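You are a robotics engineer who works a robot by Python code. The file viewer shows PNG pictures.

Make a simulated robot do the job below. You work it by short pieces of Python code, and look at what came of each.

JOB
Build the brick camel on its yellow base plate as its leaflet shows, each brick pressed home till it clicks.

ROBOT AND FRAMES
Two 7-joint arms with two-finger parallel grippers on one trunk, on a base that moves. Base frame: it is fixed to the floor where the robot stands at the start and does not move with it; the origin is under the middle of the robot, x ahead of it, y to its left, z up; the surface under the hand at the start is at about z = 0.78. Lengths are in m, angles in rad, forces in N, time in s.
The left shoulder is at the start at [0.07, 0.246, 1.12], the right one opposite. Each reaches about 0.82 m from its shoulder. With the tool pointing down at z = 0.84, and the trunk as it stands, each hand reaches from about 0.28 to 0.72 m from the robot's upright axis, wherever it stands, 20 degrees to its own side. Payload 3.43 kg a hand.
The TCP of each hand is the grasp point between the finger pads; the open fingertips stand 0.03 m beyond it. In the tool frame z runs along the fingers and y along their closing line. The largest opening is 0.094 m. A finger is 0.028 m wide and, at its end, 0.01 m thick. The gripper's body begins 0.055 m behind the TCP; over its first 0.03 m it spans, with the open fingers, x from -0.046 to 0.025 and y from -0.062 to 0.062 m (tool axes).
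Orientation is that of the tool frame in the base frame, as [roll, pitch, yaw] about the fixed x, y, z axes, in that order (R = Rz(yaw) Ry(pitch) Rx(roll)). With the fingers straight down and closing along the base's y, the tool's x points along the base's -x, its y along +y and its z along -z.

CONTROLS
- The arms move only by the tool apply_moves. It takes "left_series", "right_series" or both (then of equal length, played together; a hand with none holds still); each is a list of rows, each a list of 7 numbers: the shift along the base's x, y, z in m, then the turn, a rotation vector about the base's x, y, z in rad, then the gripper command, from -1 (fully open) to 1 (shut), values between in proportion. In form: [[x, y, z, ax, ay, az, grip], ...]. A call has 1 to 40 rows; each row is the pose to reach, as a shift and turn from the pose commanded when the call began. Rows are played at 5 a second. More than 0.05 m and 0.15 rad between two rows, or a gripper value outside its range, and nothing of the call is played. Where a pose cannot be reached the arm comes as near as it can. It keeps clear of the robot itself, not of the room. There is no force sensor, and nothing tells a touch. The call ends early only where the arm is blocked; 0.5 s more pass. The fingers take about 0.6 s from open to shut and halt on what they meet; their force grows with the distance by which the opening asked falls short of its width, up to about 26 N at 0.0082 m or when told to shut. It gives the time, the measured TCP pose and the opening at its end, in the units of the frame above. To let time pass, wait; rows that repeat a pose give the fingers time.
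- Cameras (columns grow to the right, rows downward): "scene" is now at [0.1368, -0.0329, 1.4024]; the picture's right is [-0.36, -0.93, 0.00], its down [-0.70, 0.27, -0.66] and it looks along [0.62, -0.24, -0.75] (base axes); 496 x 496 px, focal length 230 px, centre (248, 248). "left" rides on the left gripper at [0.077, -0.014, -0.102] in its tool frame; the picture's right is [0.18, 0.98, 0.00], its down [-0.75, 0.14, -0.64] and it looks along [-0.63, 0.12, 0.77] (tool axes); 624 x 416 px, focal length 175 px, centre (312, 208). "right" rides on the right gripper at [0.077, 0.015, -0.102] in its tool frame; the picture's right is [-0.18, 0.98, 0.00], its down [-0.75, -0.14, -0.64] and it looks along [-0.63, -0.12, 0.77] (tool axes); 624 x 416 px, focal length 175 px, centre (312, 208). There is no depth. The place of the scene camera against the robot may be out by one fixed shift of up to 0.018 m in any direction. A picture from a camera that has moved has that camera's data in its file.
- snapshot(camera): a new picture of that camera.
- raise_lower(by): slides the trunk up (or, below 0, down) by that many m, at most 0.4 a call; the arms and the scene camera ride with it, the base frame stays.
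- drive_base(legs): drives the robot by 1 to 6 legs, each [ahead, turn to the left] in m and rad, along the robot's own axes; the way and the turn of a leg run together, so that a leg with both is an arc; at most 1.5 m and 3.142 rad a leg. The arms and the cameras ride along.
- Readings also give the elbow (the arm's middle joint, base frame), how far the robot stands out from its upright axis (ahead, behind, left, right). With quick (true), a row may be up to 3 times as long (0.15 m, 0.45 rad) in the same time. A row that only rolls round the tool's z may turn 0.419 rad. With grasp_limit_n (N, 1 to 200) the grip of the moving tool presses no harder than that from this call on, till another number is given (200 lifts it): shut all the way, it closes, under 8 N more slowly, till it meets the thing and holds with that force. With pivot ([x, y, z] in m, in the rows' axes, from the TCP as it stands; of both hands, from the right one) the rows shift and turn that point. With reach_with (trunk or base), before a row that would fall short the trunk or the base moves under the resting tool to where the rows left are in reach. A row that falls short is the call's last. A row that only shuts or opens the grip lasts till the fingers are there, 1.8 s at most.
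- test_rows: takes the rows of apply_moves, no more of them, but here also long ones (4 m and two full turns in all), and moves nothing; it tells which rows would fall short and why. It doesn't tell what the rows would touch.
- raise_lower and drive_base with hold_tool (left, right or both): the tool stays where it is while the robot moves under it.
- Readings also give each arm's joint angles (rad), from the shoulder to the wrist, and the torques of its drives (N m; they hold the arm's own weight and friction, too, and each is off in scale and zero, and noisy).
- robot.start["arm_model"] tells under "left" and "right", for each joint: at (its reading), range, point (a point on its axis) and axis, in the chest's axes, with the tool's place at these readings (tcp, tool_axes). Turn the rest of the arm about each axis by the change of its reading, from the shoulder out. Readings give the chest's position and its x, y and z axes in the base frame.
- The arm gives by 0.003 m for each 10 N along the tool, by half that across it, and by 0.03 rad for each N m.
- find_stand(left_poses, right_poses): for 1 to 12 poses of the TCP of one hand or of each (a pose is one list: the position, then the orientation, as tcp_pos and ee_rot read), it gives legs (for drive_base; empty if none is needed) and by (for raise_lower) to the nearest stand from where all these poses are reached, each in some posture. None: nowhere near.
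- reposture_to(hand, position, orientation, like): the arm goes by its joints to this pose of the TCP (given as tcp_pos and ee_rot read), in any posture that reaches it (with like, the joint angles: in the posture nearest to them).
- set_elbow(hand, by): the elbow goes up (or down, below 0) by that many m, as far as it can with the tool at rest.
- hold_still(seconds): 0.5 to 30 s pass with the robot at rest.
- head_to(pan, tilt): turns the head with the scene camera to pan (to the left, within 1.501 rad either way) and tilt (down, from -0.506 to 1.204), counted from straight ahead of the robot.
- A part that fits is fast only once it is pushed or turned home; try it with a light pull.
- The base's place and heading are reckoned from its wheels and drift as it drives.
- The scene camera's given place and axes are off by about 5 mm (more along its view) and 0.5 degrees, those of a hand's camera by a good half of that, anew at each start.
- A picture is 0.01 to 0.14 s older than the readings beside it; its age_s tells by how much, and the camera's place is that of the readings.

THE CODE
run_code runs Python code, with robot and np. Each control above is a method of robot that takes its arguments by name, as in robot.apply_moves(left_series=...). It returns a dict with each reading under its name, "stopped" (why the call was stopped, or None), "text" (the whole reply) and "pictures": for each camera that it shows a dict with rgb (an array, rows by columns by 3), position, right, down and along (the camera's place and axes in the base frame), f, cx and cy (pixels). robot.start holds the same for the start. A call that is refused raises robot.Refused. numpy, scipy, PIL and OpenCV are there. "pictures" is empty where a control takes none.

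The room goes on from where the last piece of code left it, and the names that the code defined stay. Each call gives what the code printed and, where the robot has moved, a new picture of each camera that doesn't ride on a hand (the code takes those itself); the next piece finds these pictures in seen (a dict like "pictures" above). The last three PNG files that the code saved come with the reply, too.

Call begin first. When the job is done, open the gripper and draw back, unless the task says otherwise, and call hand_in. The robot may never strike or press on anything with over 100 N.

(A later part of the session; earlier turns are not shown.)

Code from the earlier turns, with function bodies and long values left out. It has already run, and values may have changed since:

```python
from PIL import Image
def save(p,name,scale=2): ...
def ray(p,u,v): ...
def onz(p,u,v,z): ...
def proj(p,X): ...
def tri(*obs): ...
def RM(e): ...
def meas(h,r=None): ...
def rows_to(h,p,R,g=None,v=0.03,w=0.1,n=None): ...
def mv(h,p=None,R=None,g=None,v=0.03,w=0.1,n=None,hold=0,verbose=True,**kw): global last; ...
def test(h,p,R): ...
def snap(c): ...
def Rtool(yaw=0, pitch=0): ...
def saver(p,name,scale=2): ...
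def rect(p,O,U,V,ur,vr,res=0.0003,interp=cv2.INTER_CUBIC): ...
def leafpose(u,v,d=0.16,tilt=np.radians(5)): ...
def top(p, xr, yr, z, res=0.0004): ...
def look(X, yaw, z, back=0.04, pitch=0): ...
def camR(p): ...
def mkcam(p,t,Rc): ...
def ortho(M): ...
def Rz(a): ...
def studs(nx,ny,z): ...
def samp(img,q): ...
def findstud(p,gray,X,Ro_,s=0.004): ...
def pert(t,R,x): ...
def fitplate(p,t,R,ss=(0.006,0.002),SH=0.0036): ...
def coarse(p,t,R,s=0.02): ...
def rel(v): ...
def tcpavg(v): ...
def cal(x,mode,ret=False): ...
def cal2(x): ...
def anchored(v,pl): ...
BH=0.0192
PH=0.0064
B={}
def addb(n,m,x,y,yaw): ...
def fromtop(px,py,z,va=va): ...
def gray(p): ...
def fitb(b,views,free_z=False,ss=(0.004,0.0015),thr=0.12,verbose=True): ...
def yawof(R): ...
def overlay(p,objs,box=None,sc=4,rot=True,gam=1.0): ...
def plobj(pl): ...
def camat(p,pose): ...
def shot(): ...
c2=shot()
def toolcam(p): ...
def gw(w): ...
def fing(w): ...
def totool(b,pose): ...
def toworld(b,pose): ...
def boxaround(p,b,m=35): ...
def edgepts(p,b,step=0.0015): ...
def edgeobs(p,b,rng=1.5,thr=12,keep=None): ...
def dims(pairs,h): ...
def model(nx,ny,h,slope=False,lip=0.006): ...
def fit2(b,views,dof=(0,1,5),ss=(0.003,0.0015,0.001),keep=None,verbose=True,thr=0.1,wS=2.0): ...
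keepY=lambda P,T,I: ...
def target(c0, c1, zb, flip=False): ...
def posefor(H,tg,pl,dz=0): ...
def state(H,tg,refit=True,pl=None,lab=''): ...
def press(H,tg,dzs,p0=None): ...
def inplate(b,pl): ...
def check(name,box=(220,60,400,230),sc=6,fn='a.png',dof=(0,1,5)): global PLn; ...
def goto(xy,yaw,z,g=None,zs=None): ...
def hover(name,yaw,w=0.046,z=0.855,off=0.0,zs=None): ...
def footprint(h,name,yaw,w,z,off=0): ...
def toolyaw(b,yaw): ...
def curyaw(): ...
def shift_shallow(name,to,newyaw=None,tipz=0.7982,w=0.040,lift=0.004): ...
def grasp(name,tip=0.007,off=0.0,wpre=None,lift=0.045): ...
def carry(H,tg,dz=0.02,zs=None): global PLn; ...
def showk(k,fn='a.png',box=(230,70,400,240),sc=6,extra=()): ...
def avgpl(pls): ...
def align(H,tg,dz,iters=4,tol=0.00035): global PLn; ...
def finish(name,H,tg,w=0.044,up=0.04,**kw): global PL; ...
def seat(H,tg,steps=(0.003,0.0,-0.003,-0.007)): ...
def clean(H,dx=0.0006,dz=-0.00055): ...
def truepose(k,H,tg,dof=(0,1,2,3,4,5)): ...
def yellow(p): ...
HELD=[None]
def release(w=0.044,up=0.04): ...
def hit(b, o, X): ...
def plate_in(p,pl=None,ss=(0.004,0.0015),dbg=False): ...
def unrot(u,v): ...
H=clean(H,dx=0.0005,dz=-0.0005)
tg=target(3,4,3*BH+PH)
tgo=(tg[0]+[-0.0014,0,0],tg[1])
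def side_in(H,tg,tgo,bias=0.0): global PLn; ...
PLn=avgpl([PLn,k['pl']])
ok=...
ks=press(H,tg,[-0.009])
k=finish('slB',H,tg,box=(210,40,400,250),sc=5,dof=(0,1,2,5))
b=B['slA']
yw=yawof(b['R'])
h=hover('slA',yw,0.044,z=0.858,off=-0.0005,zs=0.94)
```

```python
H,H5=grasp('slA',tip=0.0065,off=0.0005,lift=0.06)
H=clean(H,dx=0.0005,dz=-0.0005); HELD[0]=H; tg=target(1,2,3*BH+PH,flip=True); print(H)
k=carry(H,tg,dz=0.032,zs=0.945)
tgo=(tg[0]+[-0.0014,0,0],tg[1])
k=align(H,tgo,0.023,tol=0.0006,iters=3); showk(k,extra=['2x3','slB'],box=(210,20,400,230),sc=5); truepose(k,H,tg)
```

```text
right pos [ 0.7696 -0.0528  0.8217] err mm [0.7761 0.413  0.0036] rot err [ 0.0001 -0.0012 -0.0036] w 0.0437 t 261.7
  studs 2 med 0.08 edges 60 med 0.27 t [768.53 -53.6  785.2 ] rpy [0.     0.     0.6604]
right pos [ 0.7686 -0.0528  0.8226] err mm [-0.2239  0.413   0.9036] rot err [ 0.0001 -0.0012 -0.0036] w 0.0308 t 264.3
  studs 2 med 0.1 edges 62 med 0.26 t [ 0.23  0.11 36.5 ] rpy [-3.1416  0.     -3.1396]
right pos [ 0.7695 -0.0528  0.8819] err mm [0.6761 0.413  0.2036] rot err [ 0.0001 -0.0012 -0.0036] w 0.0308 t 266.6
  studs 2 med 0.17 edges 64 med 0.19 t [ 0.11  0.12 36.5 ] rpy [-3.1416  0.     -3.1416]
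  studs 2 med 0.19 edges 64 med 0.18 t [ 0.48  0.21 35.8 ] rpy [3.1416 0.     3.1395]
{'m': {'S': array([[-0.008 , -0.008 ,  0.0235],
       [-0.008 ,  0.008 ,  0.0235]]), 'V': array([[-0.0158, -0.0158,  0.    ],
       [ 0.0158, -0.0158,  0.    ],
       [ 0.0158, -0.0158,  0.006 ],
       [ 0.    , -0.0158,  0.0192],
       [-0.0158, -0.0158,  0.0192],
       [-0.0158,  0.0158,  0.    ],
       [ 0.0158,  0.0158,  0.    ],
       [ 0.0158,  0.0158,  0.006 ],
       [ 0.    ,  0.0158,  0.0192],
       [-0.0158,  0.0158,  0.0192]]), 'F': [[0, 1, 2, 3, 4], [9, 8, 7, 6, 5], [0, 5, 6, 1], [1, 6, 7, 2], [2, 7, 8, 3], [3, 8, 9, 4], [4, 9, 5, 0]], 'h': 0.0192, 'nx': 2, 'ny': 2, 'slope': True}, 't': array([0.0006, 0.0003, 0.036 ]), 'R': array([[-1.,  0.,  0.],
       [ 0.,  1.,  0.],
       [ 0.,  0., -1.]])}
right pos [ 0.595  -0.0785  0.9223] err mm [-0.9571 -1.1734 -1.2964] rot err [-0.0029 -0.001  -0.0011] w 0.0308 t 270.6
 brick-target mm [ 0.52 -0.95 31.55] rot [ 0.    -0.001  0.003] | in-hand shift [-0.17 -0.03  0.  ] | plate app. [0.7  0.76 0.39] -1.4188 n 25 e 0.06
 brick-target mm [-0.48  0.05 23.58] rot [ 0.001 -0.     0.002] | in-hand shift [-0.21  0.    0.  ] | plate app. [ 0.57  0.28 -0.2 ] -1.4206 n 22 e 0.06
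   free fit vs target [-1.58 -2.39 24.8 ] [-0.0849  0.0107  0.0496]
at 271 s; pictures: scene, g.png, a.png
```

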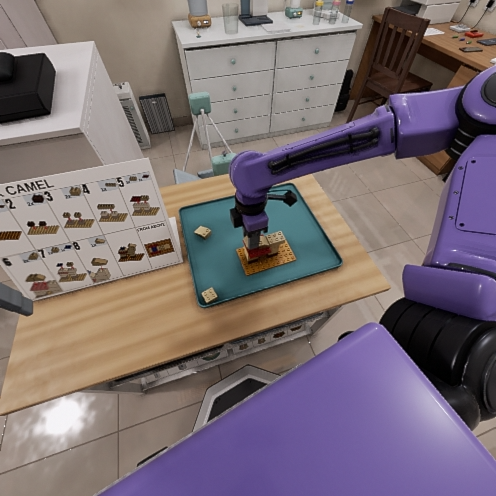

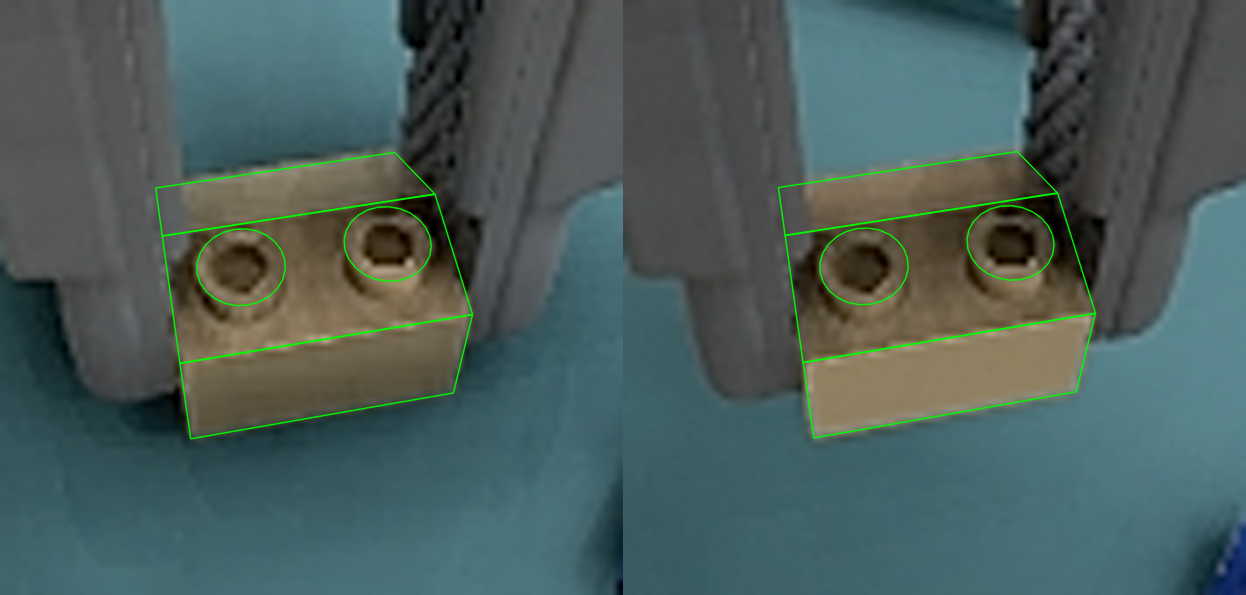

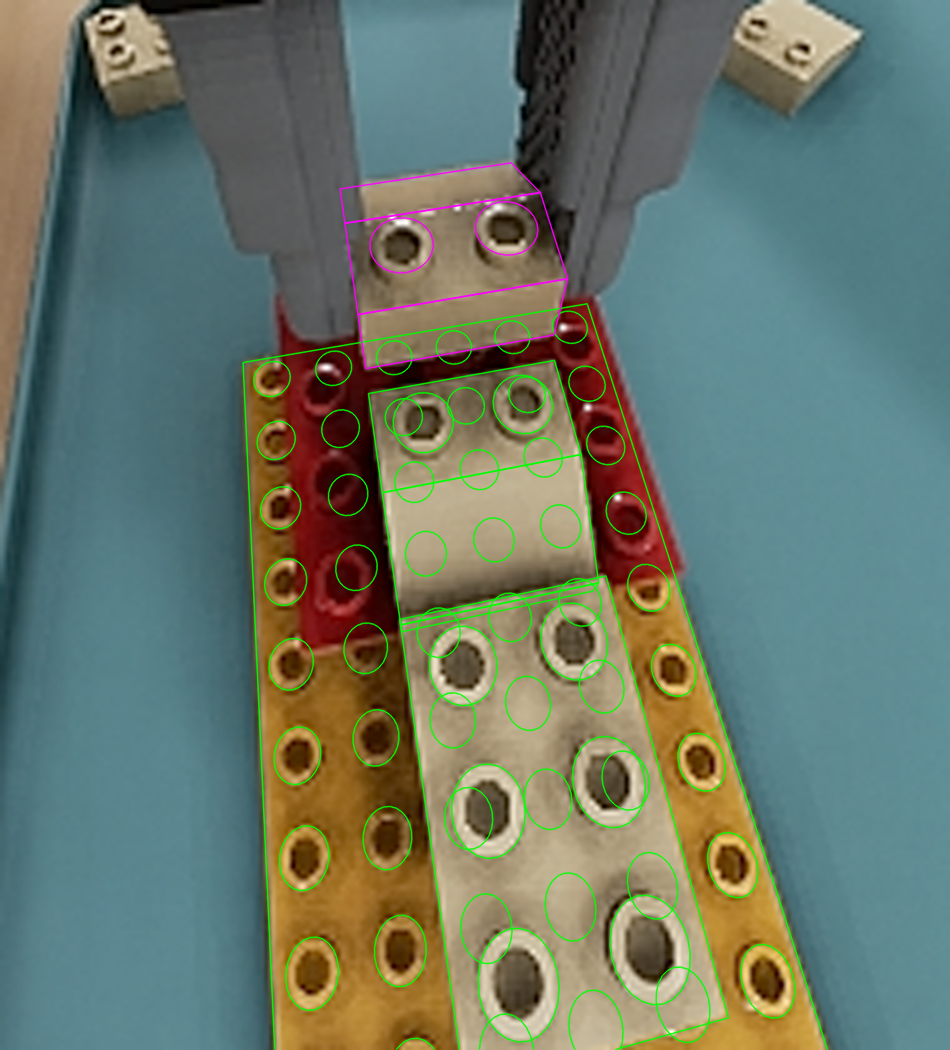

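```python
PLn=avgpl([PLn,k['pl']])
p,R=posefor(H,tgo,PLn,0.015); mv('right',p,R,v=0.003,hold=1,verbose=False); k=state(H,tg)
ok=k['d'][2]<0.0165
if ok: ok,k=side_in(H,tg,tgo,-0.0001)
if ok:
    ok,ks=seat(H,tg); print(ok)
Image.fromarray(np.hstack([overlay(k,[],(240,90,380,230),5,gam=0.8) for k in (k,ks[-1])])).save('a.png')
```

```text
brick-target mm [-1.47  0.42 14.95] rot [ 0.    -0.     0.003] | in-hand shift [ 0.12 -0.14  0.  ] | plate app. [0.06 0.39 0.13] -1.4225 n 22 e 0.06
 brick-target mm [-1.61  0.79  6.01] rot [ 0.001 -0.     0.002] | in-hand shift [-0.02 -0.09  0.  ] | plate app. [-0.28  0.19 -0.33] -1.4215 n 19 e 0.05
 brick-target mm [0.32 0.23 5.72] rot [0.001 0.    0.002] | in-hand shift [-0.05 -0.04  0.  ] | plate app. [-0.25  0.7  -0.23] -1.4222 n 18 e 0.04
cmd 3.0 brick-target mm [-0.02  0.09  3.68] rot [0.002 0.    0.002] | in-hand shift [-0.06 -0.04  0.  ] | plate app. [-0.12  0.37 -0.79] -1.4226 n 14 e 0.03
     torques [14.62, -4.13, 5.82, -3.12, -0.06, 0.16, 0.15] w 0.0308 z read 3.8
cmd 0.0 brick-target mm [-0.03  0.08  3.29] rot [ 0.005 -0.001  0.002] | in-hand shift [-0.05 -0.06  0.  ] | plate app. [-0.36  0.42 -3.46] -1.4224 n 15 e 0.03
     torques [11.81, -4.53, 5.53, -2.26, 0.14, 0.14, 0.1] w 0.0308 z read 3.4
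cmd -3.0 brick-target mm [-0.04  0.09  0.94] rot [ 0.006 -0.002  0.002] | in-hand shift [-0.19 -0.01  0.  ] | plate app. [-0.39  0.45 -4.15] -1.4225 n 14 e 0.03
     torques [11.78, -4.53, 4.52, -0.71, 0.44, 0.3, 0.09] w 0.0308 z read 1.9
cmd -7.0 brick-target mm [-0.05  0.09  0.29] rot [ 0.004 -0.001  0.002] | in-hand shift [-0.32 -0.09  0.  ] | plate app. [-0.28  0.36 -7.43] -1.4227 n 14 e 0.04
     torques [7.71, -5.25, 3.98, -0.52, 0.37, 0.76, 0.05] w 0.0308 z read -0.4
True
at 277 s; pictures: scene, a.png
```

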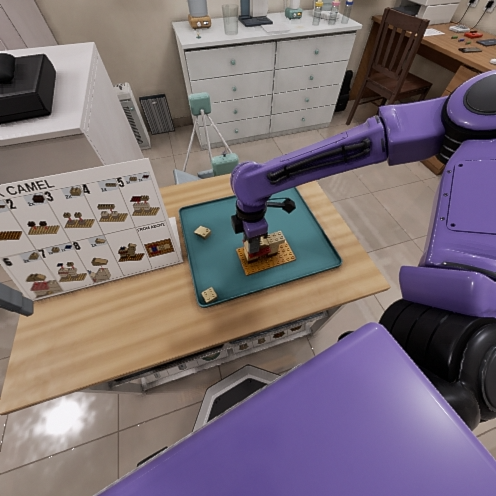

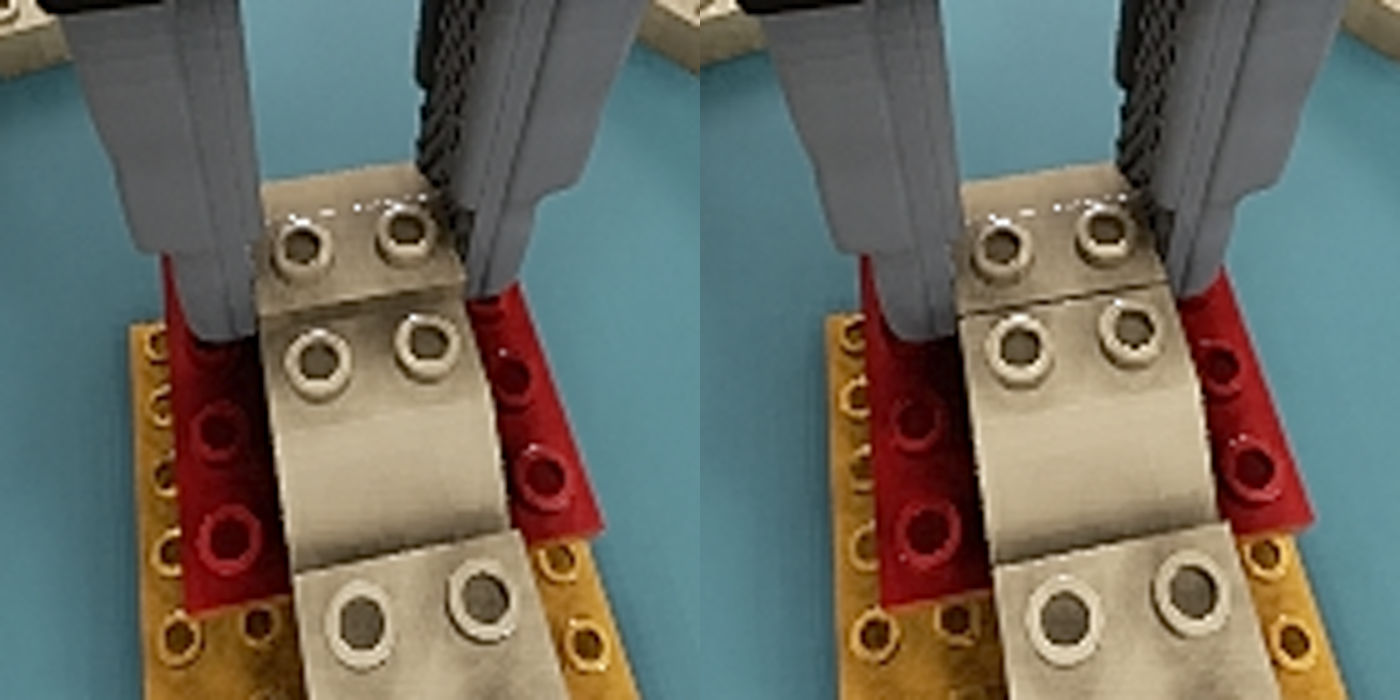

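```python
ks=press(H,tg,[-0.009])
k=finish('slA',H,tg,box=(210,40,400,250),sc=5,dof=(0,1,2,5),fn='b.png'); plate_in(k,PLn,dbg=True)
b=B['blue']; yw=yawof(b['R'])+np.pi
h=hover('blue',yw,0.044,z=0.85,zs=0.945)
H,H5=grasp('blue',tip=0.0015,lift=0.06)
```

```text
cmd -9.0 brick-target mm [-0.05  0.07  0.19] rot [0.003 0.002 0.003] | in-hand shift [-0.43 -0.1   0.  ] | plate app. [-0.22  0.23 -9.24] -1.4232 n 15 e 0.02
     torques [4.88, -4.52, 2.56, 0.04, 0.19, 0.78, 0.1] w 0.0308 z read -0.4
right pos [ 0.5958 -0.0769  0.9318] err mm [-0.663   0.0865  0.7488] rot err [-0.0011 -0.0027  0.0036] w 0.0444 t 281.7
plate [ 0.78  0.33 -0.21] -1.4232 28 0.04 | slA off mm [ 0.25 -0.05  0.84] [ 0.    -0.     0.003]
    None 11 [0.   0.01] [0.06 0.08]
    2x3 6 [-0.03  0.01] [0.02 0.06]
    slB 2 [0.02 0.04] [0.   0.03]
    slA 2 [-0.   -0.01] [0.02 0.07]
    red 7 [ 0.04 -0.06] [0.06 0.07]
right pos [ 0.7668 -0.1179  0.8494] err mm [-0.3923 -0.6268 -0.6   ] rot err [-0.0039  0.001   0.002 ] w 0.0444 t 285.3
  studs 4 med 0.11 edges 118 med 0.13 t [ 767.17 -115.85  785.2 ] rpy [ 0.      0.     -1.6587]
moved mm [-0.02  1.43  0.  ]
right pos [ 0.7677 -0.1158  0.8165] err mm [ 0.5325  0.0477 -0.1964] rot err [-0.002  -0.0004 -0.0023] w 0.0444 t 287.2
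  studs 4 med 0.06 edges 45 med 0.13 t [ 767.29 -116.38  785.2 ] rpy [ 0.      0.     -1.6567]
right pos [ 0.7676 -0.116   0.817 ] err mm [ 0.4325 -0.1523  0.3036] rot err [-0.002  -0.0004 -0.0023] w 0.0311 t 289.8
  studs 4 med 0.1 edges 45 med 0.14 t [ 0.28  0.18 31.5 ] rpy [ 3.1416  0.     -0.0043]
right pos [ 0.768  -0.1157  0.8777] err mm [0.8325 0.1477 1.0036] rot err [-0.002  -0.0004 -0.0023] w 0.0311 t 292.1
  studs 4 med 0.06 edges 45 med 0.12 t [ 0.16  0.22 31.5 ] rpy [ 3.1416  0.     -0.0049]
  studs 4 med 0.06 edges 45 med 0.12 t [ 0.04  0.18 31.76] rpy [ 3.1416  0.0022 -0.0035]
at 292 s; pictures: scene, b.png, g.png
```

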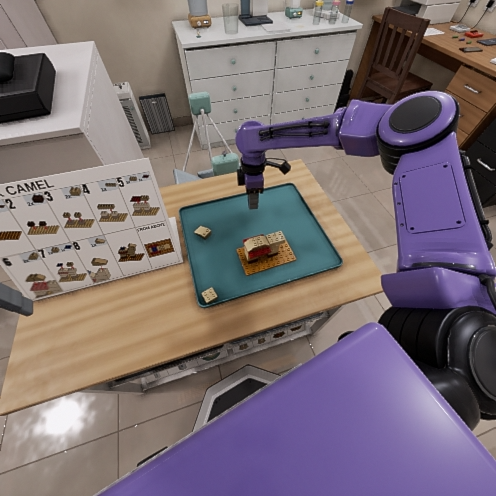

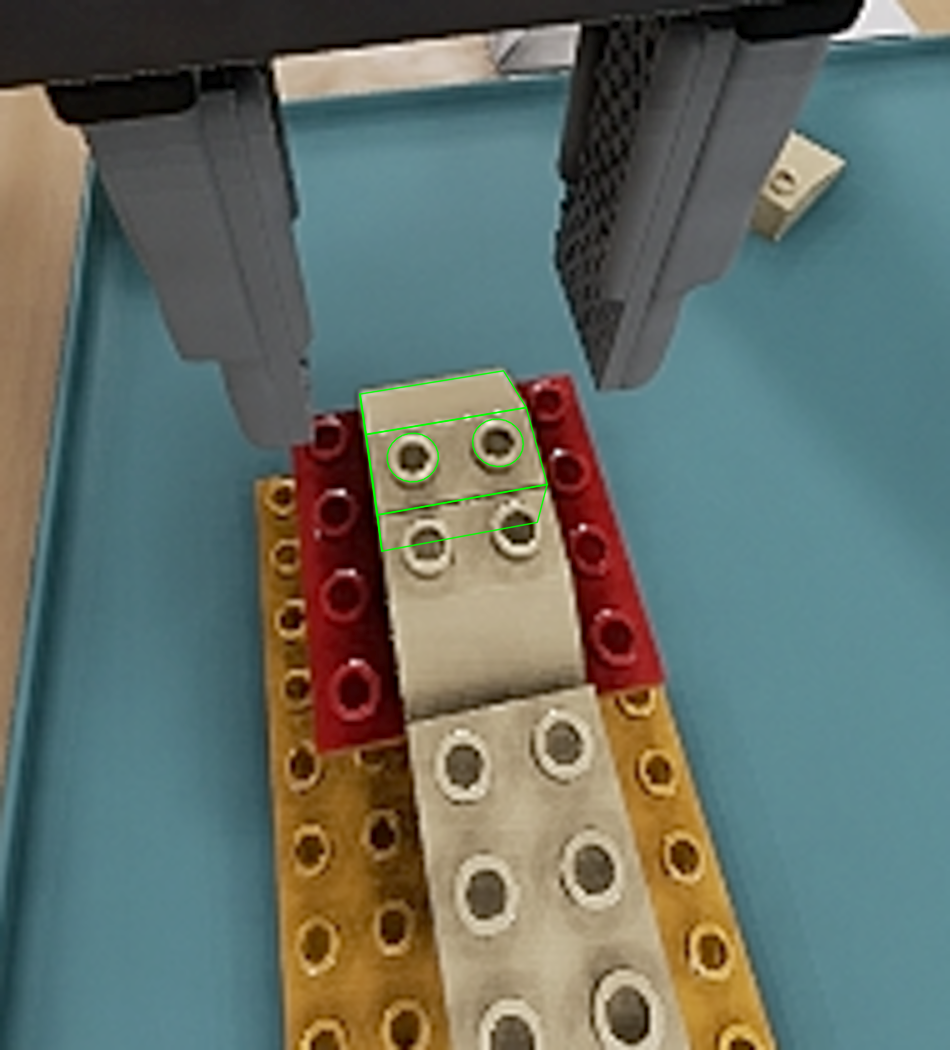

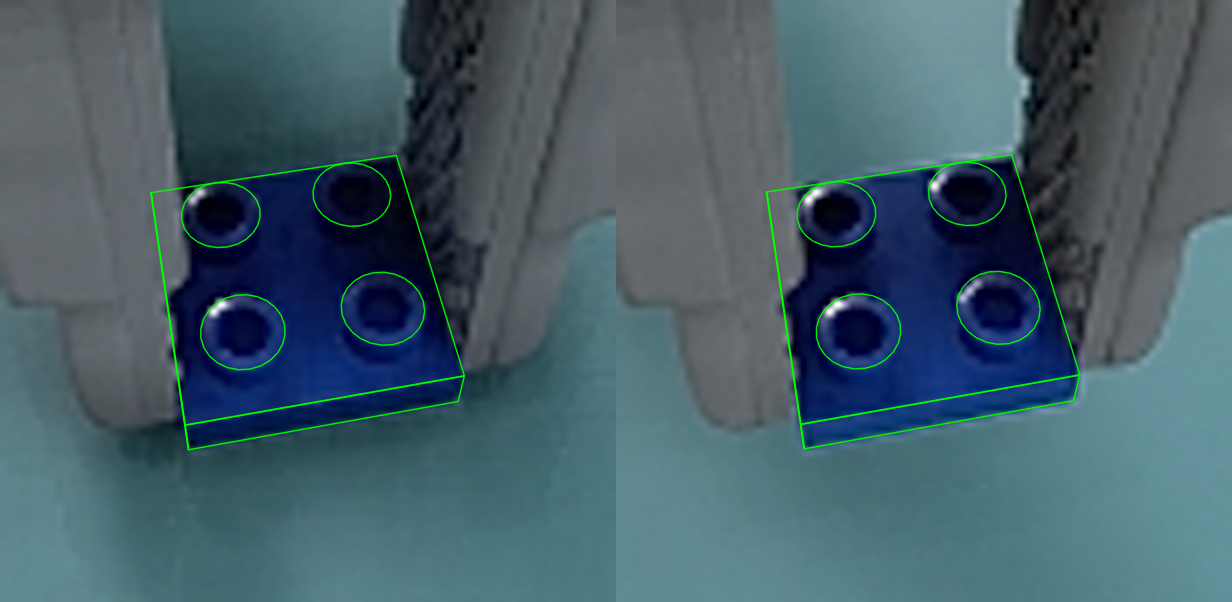

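```python
H=clean(H,dx=0.00045,dz=-0.0003); HELD[0]=H; tg=target(2,3,4*BH+PH)
k=carry(H,tg,dz=0.02,zs=0.945)
k=align(H,tg,0.0062); showk(k,extra=['2x3','slB'],box=(210,20,400,230),sc=5,fn='b.png')
if np.abs(k['d'][:2]).max()<0.0007:
    ok,ks=seat(H,tg); print(ok); truepose(ks[-1],H,tg,dof=(0,1,2,4,5))
    Image.fromarray(np.hstack([overlay(k,[],(240,90,380,230),5,gam=0.8) for k in (ks[1],ks[-1])])).save('a.png')
```

```text
right pos [ 0.5998 -0.0929  0.9261] err mm [ 0.3541 -0.1266  0.1036] rot err [ 0.0011 -0.0004 -0.0028] w 0.0311 t 295.9
 brick-target mm [ 0.01  0.1  20.02] rot [ 0.001  0.004 -0.008] | in-hand shift [-0.21 -0.12  0.  ] | plate app. [ 0.07 -0.37  0.1 ] -1.4156 n 28 e 0.04
 brick-target mm [-0.06  0.48  6.31] rot [0.    0.005 0.001] | in-hand shift [-0.24 -0.12  0.  ] | plate app. [-0.37 -0.93  0.15] -1.4161 n 29 e 0.05
 brick-target mm [-0.1   0.42  5.95] rot [-0.003 -0.004  0.001] | in-hand shift [-0.25 -0.17  0.  ] | plate app. [-0.39 -0.41  0.23] -1.4167 n 29 e 0.05
 brick-target mm [-0.06  0.38  5.95] rot [-0.002 -0.004  0.001] | in-hand shift [-0.23 -0.11  0.  ] | plate app. [-0.45 -0.3   0.28] -1.4168 n 29 e 0.04
 brick-target mm [-0.34 -0.56  5.94] rot [-0.002 -0.004  0.001] | in-hand shift [-0.23 -0.11  0.  ] | plate app. [ 0.31 -0.45  0.37] -1.4175 n 28 e 0.04
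cmd 3.0 brick-target mm [-0.35  0.12  3.18] rot [-0.002 -0.003 -0.002] | in-hand shift [-0.25 -0.12  0.  ] | plate app. [-0.27 -0.57  0.1 ] -1.4149 n 30 e 0.04
     torques [14.89, -4.63, 6.6, -3.17, 0.08, 0.09, 0.1] w 0.0311 z read 3.8
cmd 0.0 brick-target mm [-0.36  0.09  2.49] rot [-0.001 -0.004 -0.001] | in-hand shift [-0.26 -0.12  0.  ] | plate app. [-0.36 -0.56 -2.22] -1.4151 n 29 e 0.04
     torques [13.05, -5.16, 5.71, -2.6, -0.01, 0.23, 0.13] w 0.0311 z read 1.9
cmd -3.0 brick-target mm [-0.3   0.12  1.19] rot [ 0.005 -0.002 -0.002] | in-hand shift [-0.26 -0.12  0.  ] | plate app. [-0.87 -0.78 -3.85] -1.4148 n 27 e 0.04
     torques [10.84, -4.2, 4.11, -1.66, -0.03, 0.05, 0.12] w 0.0311 z read 1.2
cmd -7.0 brick-target mm [-0.32  0.15 -0.67] rot [ 0.004 -0.002 -0.002] | in-hand shift [-0.27 -0.12  0.  ] | plate app. [-0.8  -0.76 -5.99] -1.4148 n 26 e 0.04
     torques [9.8, -4.3, 3.18, -0.86, -0.02, 0.15, 0.11] w 0.0311 z read -1.4
True
   free fit vs target [-0.91  0.35 -1.31] [ 0.004  -0.0023  0.0008]
at 302 s; pictures: scene, b.png, a.png
```

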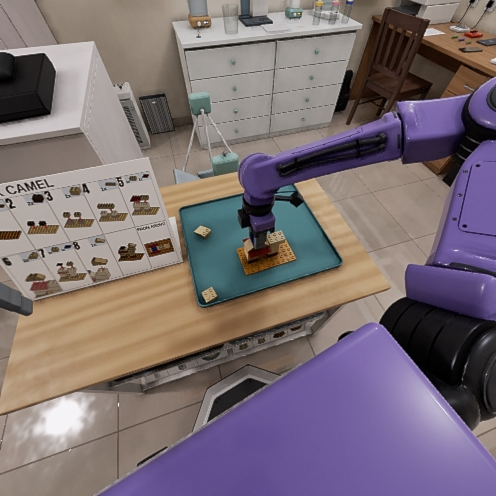

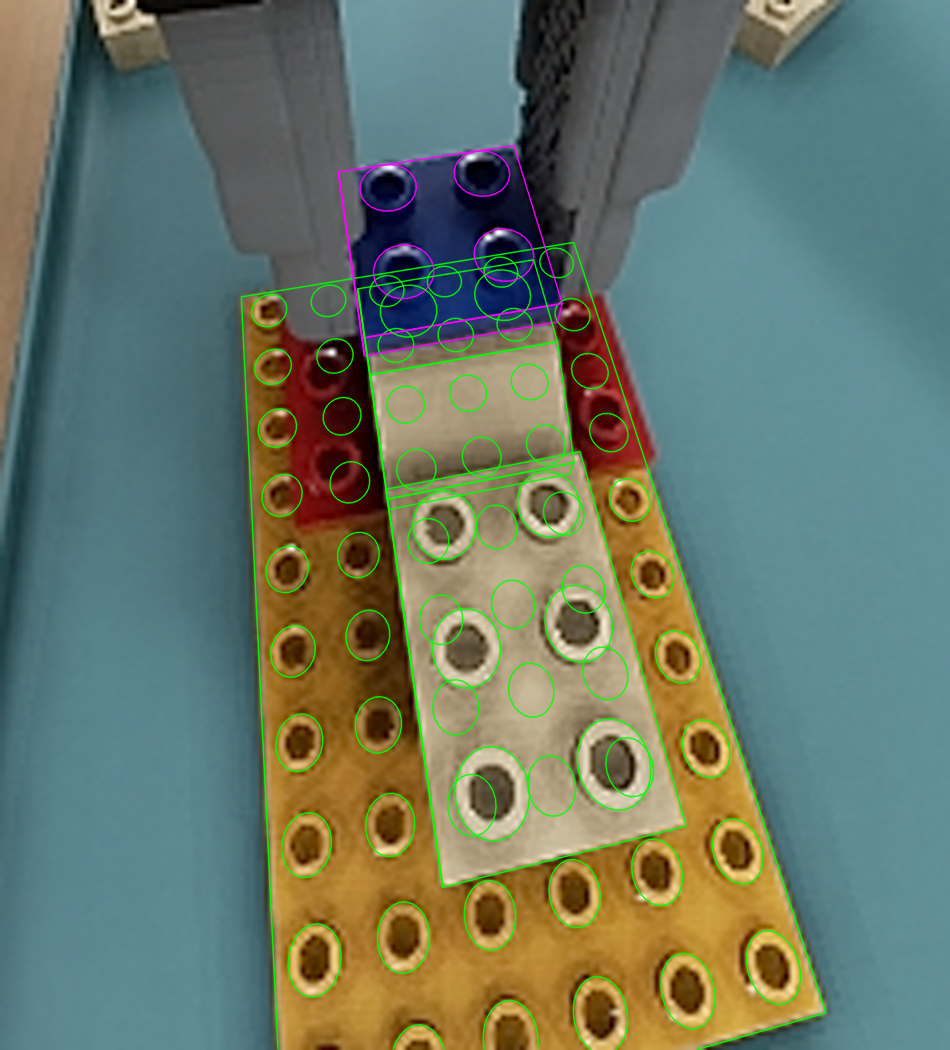

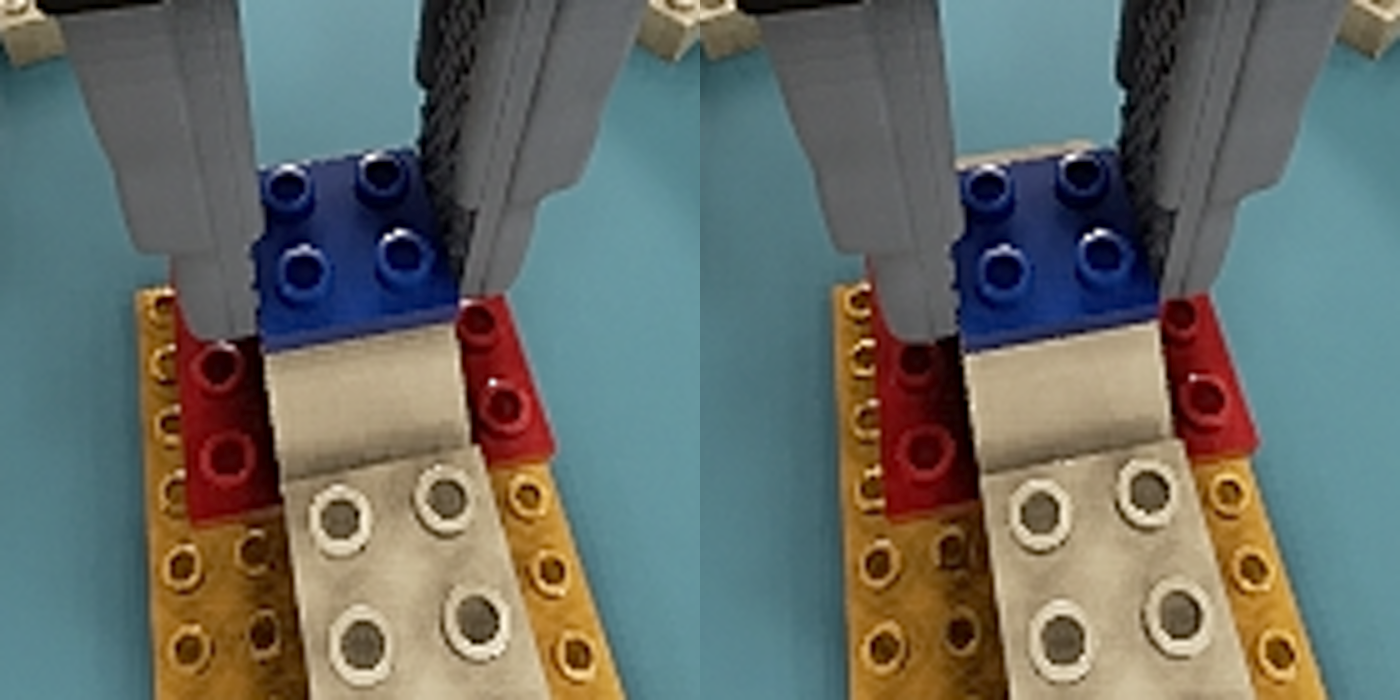

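```python
ks=press(H,tg,[-0.009])
k=finish('blue',H,tg,box=(210,40,400,250),sc=5,dof=(0,1,2,5),fn='a.png'); plate_in(k,PLn,dbg=True)
b=B['tanC']; yw=yawof(b['R'])+np.pi/2
test('right',[0.5,0.056,0.83],Rtool(yw))
h=hover('tanC',yw,0.040,z=0.85,zs=0.95)
Image.fromarray(np.hstack([footprint(h,'tanC',yw,0.04,0.796),footprint(c2,'tanC',yw,0.04,0.796)])).save('b.png')
```

```text
cmd -9.0 brick-target mm [-0.33  0.13 -0.67] rot [ 0.004 -0.002 -0.001] | in-hand shift [-0.26 -0.12  0.  ] | plate app. [-0.8  -0.75 -8.  ] -1.4153 n 22 e 0.03
     torques [6.4, -5.35, 3.0, -0.58, 0.22, 0.59, 0.07] w 0.0311 z read -1.4
right pos [ 0.5993 -0.0924  0.9466] err mm [0.6142 0.5149 0.84  ] rot err [-0.0009 -0.0022 -0.0014] w 0.044 t 306.5
plate [-0.62 -0.85  0.52] -1.4152 34 0.04 | blue off mm [ 0.19 -0.22  0.46] [-0.    -0.     0.008]
    None 21 [0. 0.] [0.06 0.06]
    blue 4 [ 0.09 -0.05] [0.07 0.04]
    red 4 [0.01 0.01] [0.03 0.07]
    2x3 6 [-0.05  0.03] [0.04 0.05]
every row is in reach
right pos [0.5014 0.0549 0.8505] err mm [ 0.7761 -1.059   0.5   ] rot err [ 0.002   0.0019 -0.0011] w 0.0402 t 311.4
  studs 4 med 0.08 edges 110 med 0.14 t [499.61  57.38 785.2 ] rpy [ 0.      0.     -1.1899]
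moved mm [-1.02  1.42  0.  ]
at 311 s; pictures: scene, a.png, b.png
```

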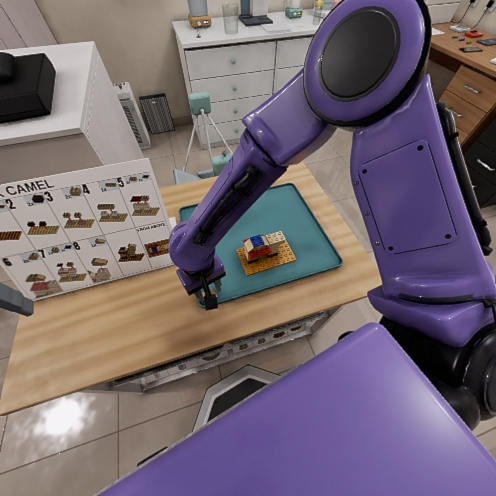

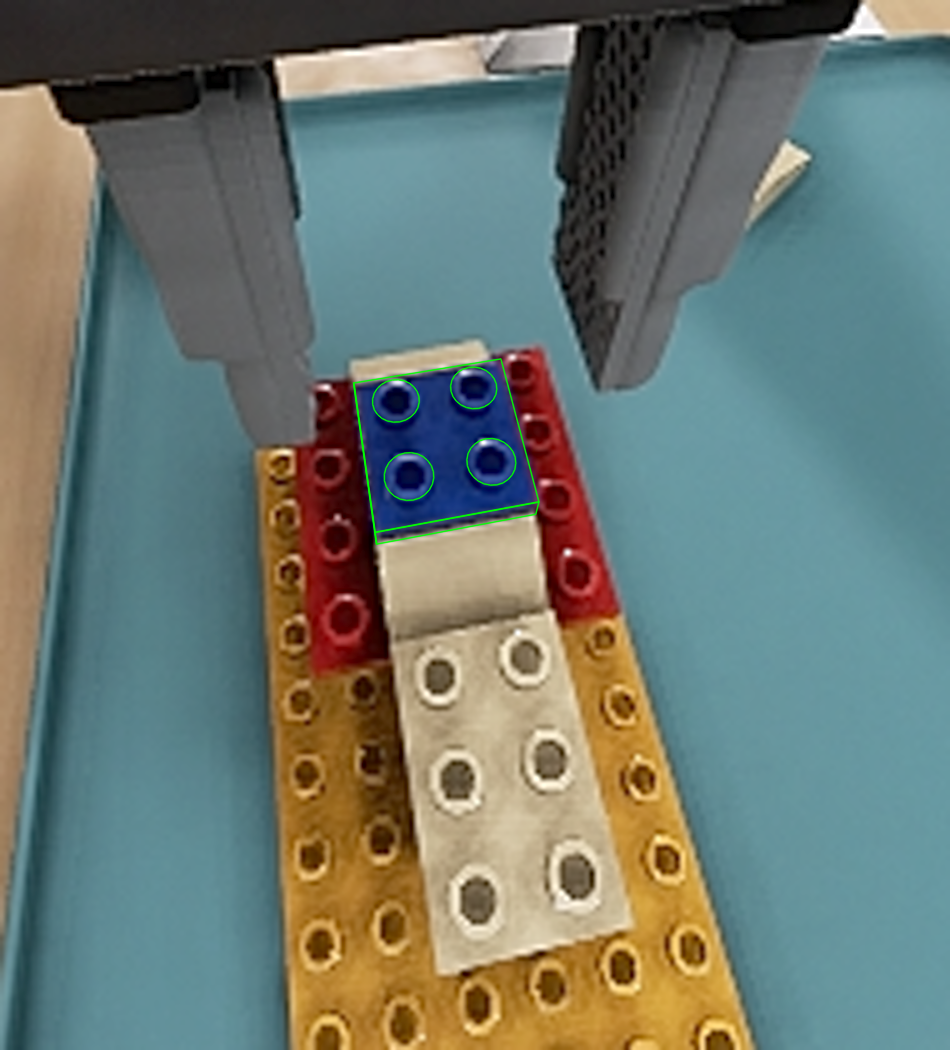

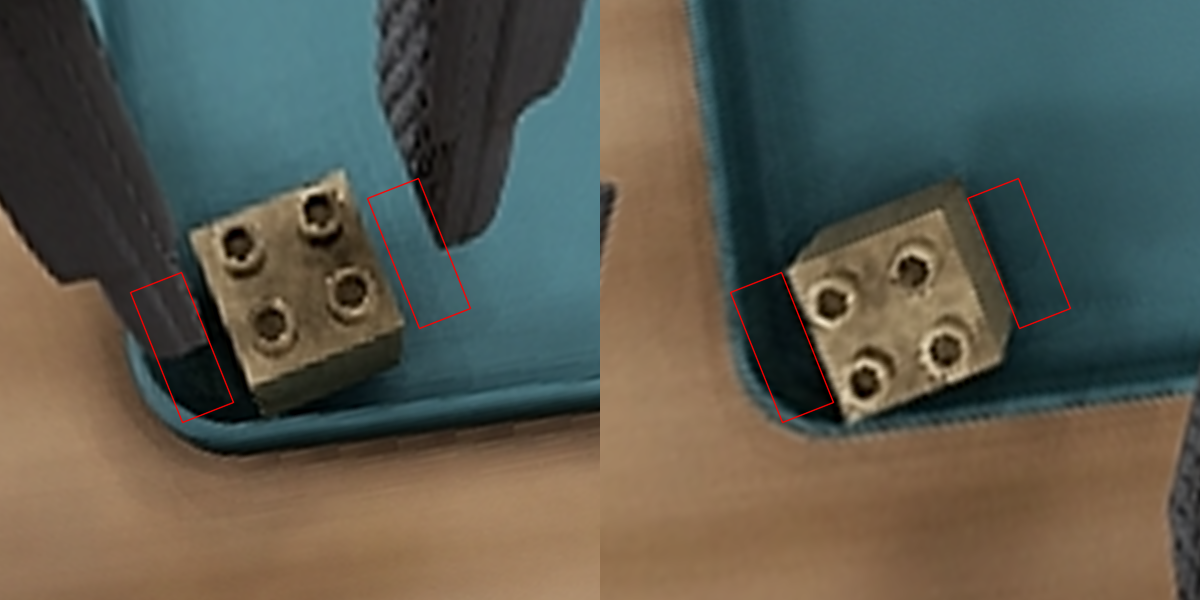

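```python
h=shift_shallow('tanC',[0.535,0.035],newyaw=0.75,tipz=0.7986,w=0.042)
Image.fromarray(overlay(h,[B['tanC']],(200,70,420,230),5,gam=0.8)).save('b.png')
b=B['tanC']; b['R']=Rz(toolyaw(b,curyaw())+np.pi)
H,H5=grasp('tanC',tip=0.006,lift=0.06)
```

```text
right pos [0.4997 0.0559 0.8305] err mm [ 0.0931 -1.4768  1.9   ] rot err [ 0.002   0.0019 -0.0033] w 0.0402 t 312.5
right pos [0.5002 0.0562 0.8303] err mm [ 0.5931 -1.1768  1.7   ] rot err [ 0.002   0.0019 -0.0033] w 0.0307 t 314.5
right pos [0.535  0.0353 0.8277] err mm [ 0.   0.3 -0.6] rot err [ 0.0002 -0.004   0.0056] w 0.0418 t 319.2
  studs 4 med 0.05 edges 112 med 0.13 t [534.87  35.52 785.2 ] rpy [ 0.      0.     -0.8179]
right pos [0.5356 0.0344 0.8217] err mm [ 0.7288 -1.1221  0.5036] rot err [-0.0012 -0.0011 -0.0003] w 0.0418 t 320.4
  studs 4 med 0.1 edges 44 med 0.13 t [534.36  35.62 785.2 ] rpy [ 0.      0.     -2.3865]
right pos [0.5359 0.0347 0.8214] err mm [ 1.0288 -0.8221  0.2036] rot err [ 0.0002 -0.0025  0.0007] w 0.0304 t 323.0
  studs 4 med 0.08 edges 39 med 0.13 t [ 0.47  0.31 36.  ] rpy [3.1416 0.     0.0073]
right pos [0.5344 0.0344 0.8805] err mm [-0.4712 -1.1221 -0.6964] rot err [ 0.0016 -0.0026  0.0017] w 0.0304 t 325.4
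  studs 4 med 0.14 edges 44 med 0.18 t [ 0.19  0.3  36.  ] rpy [ 3.1416  0.     -0.0043]
  studs 4 med 0.2 edges 40 med 0.11 t [-0.83 -0.04 38.28] rpy [ 3.1415  0.0096 -0.0008]
at 325 s; pictures: scene, b.png, g.png
```

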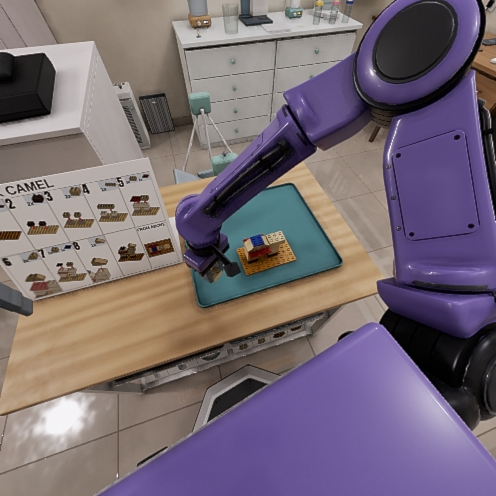

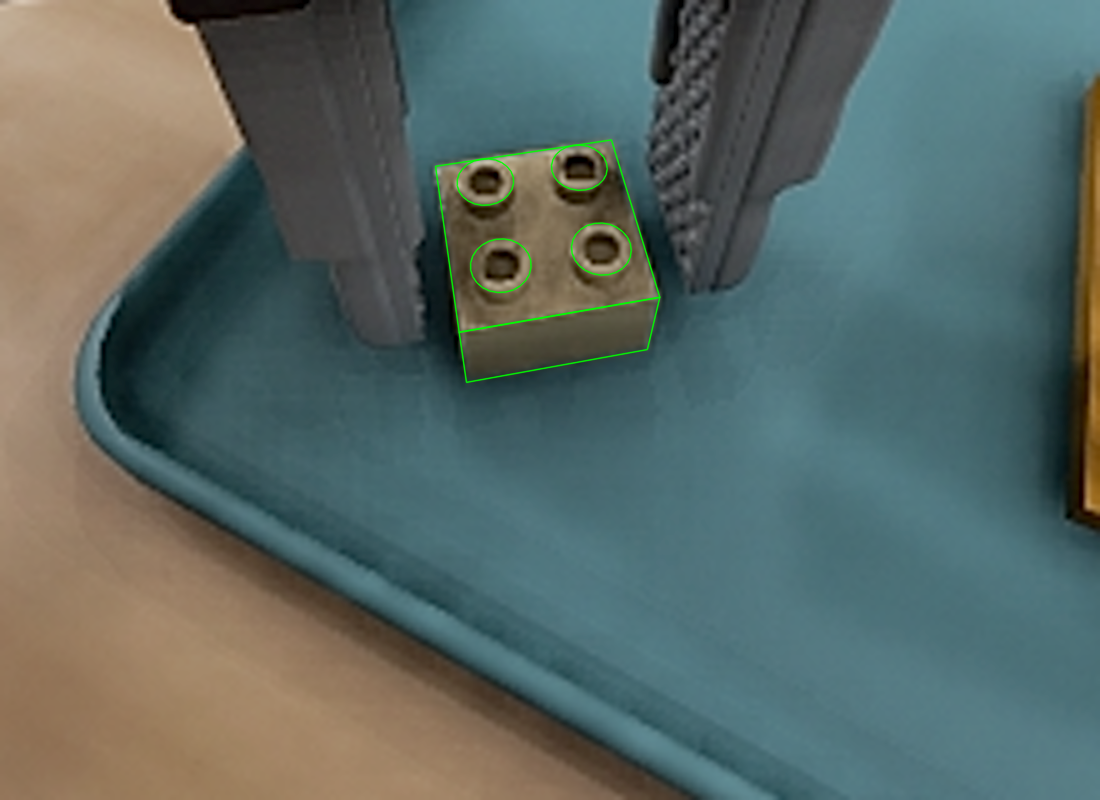

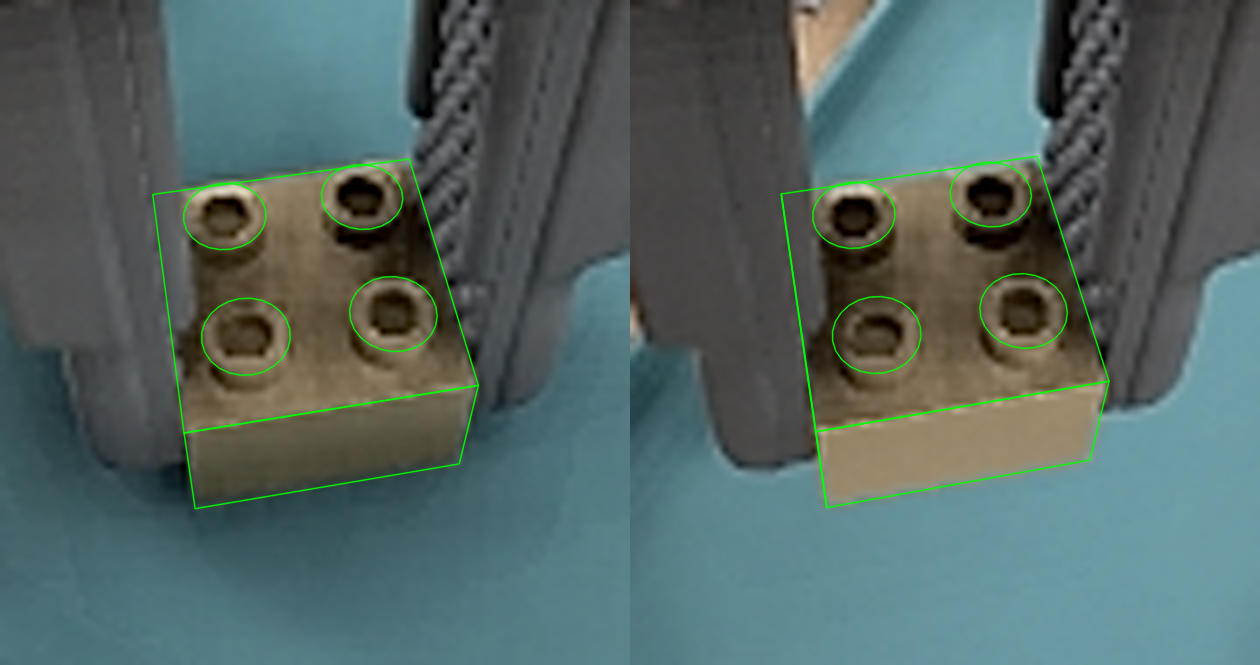

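```python
H['t'][0]=0.0003
H=clean(H,dx=0.0004,dz=-0.0003); HELD[0]=H; tg=target(6,7,4*BH)
k=carry(H,tg,dz=0.02,zs=0.95)
k=align(H,tg,0.0062); showk(k,extra=['2x3','blue'],box=(210,50,400,260),sc=5,fn='b.png')
if np.abs(k['d'][:2]).max()<0.0007:
    ok,ks=seat(H,tg,(0.003,0.0,-0.003,-0.006)); print(ok); truepose(ks[-1],H,tg,dof=(0,1,2,4,5))
    Image.fromarray(np.hstack([overlay(k,[],(240,90,380,240),5,gam=0.8) for k in (ks[1],ks[-1])])).save('a.png')
```

```text
right pos [ 0.6076 -0.1565  0.9238] err mm [-0.8752  0.292  -0.2964] rot err [ 0.0031 -0.0001 -0.0018] w 0.0304 t 329.8
 brick-target mm [ 0.58 -1.69 19.77] rot [ 0.009  0.006 -0.   ] | in-hand shift [-0.35  0.05  0.  ] | plate app. [0.81 0.08 0.01] -1.415 n 24 e 0.04
 brick-target mm [0.1  0.7  5.84] rot [-0.007 -0.006  0.001] | in-hand shift [-0.33  0.05  0.  ] | plate app. [0.62 0.7  0.57] -1.4162 n 21 e 0.03
 brick-target mm [-0.07  0.6   5.96] rot [-0.005 -0.008  0.001] | in-hand shift [-0.32  0.05  0.  ] | plate app. [0.52 0.94 0.78] -1.417 n 21 e 0.04
 brick-target mm [0.13 0.31 6.5 ] rot [0.002 0.003 0.   ] | in-hand shift [-0.34  0.04  0.  ] | plate app. [0.22 0.35 0.05] -1.4164 n 22 e 0.04
cmd 3.0 brick-target mm [0.3  0.74 4.51] rot [0.002 0.003 0.001] | in-hand shift [-0.3   0.03  0.  ] | plate app. [-0.17  0.5  -1.15] -1.4174 n 22 e 0.04
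     torques [11.89, -6.27, 6.58, -1.93, 0.04, 0.24, 0.13] w 0.0304 z read 4.2
cmd 0.0 brick-target mm [-0.1   0.74  4.46] rot [ 0.001 -0.001  0.002] | in-hand shift [-0.31  0.04  0.  ] | plate app. [-0.12  0.46 -3.96] -1.4184 n 22 e 0.04
     torques [9.5, -6.17, 4.53, 0.09, 0.38, 0.42, 0.17] w 0.0304 z read 4.2
NOT ENGAGED
False
   free fit vs target [-1.04  0.87  3.18] [ 0.0013 -0.0064 -0.0051]
at 334 s; pictures: scene, b.png, a.png
```

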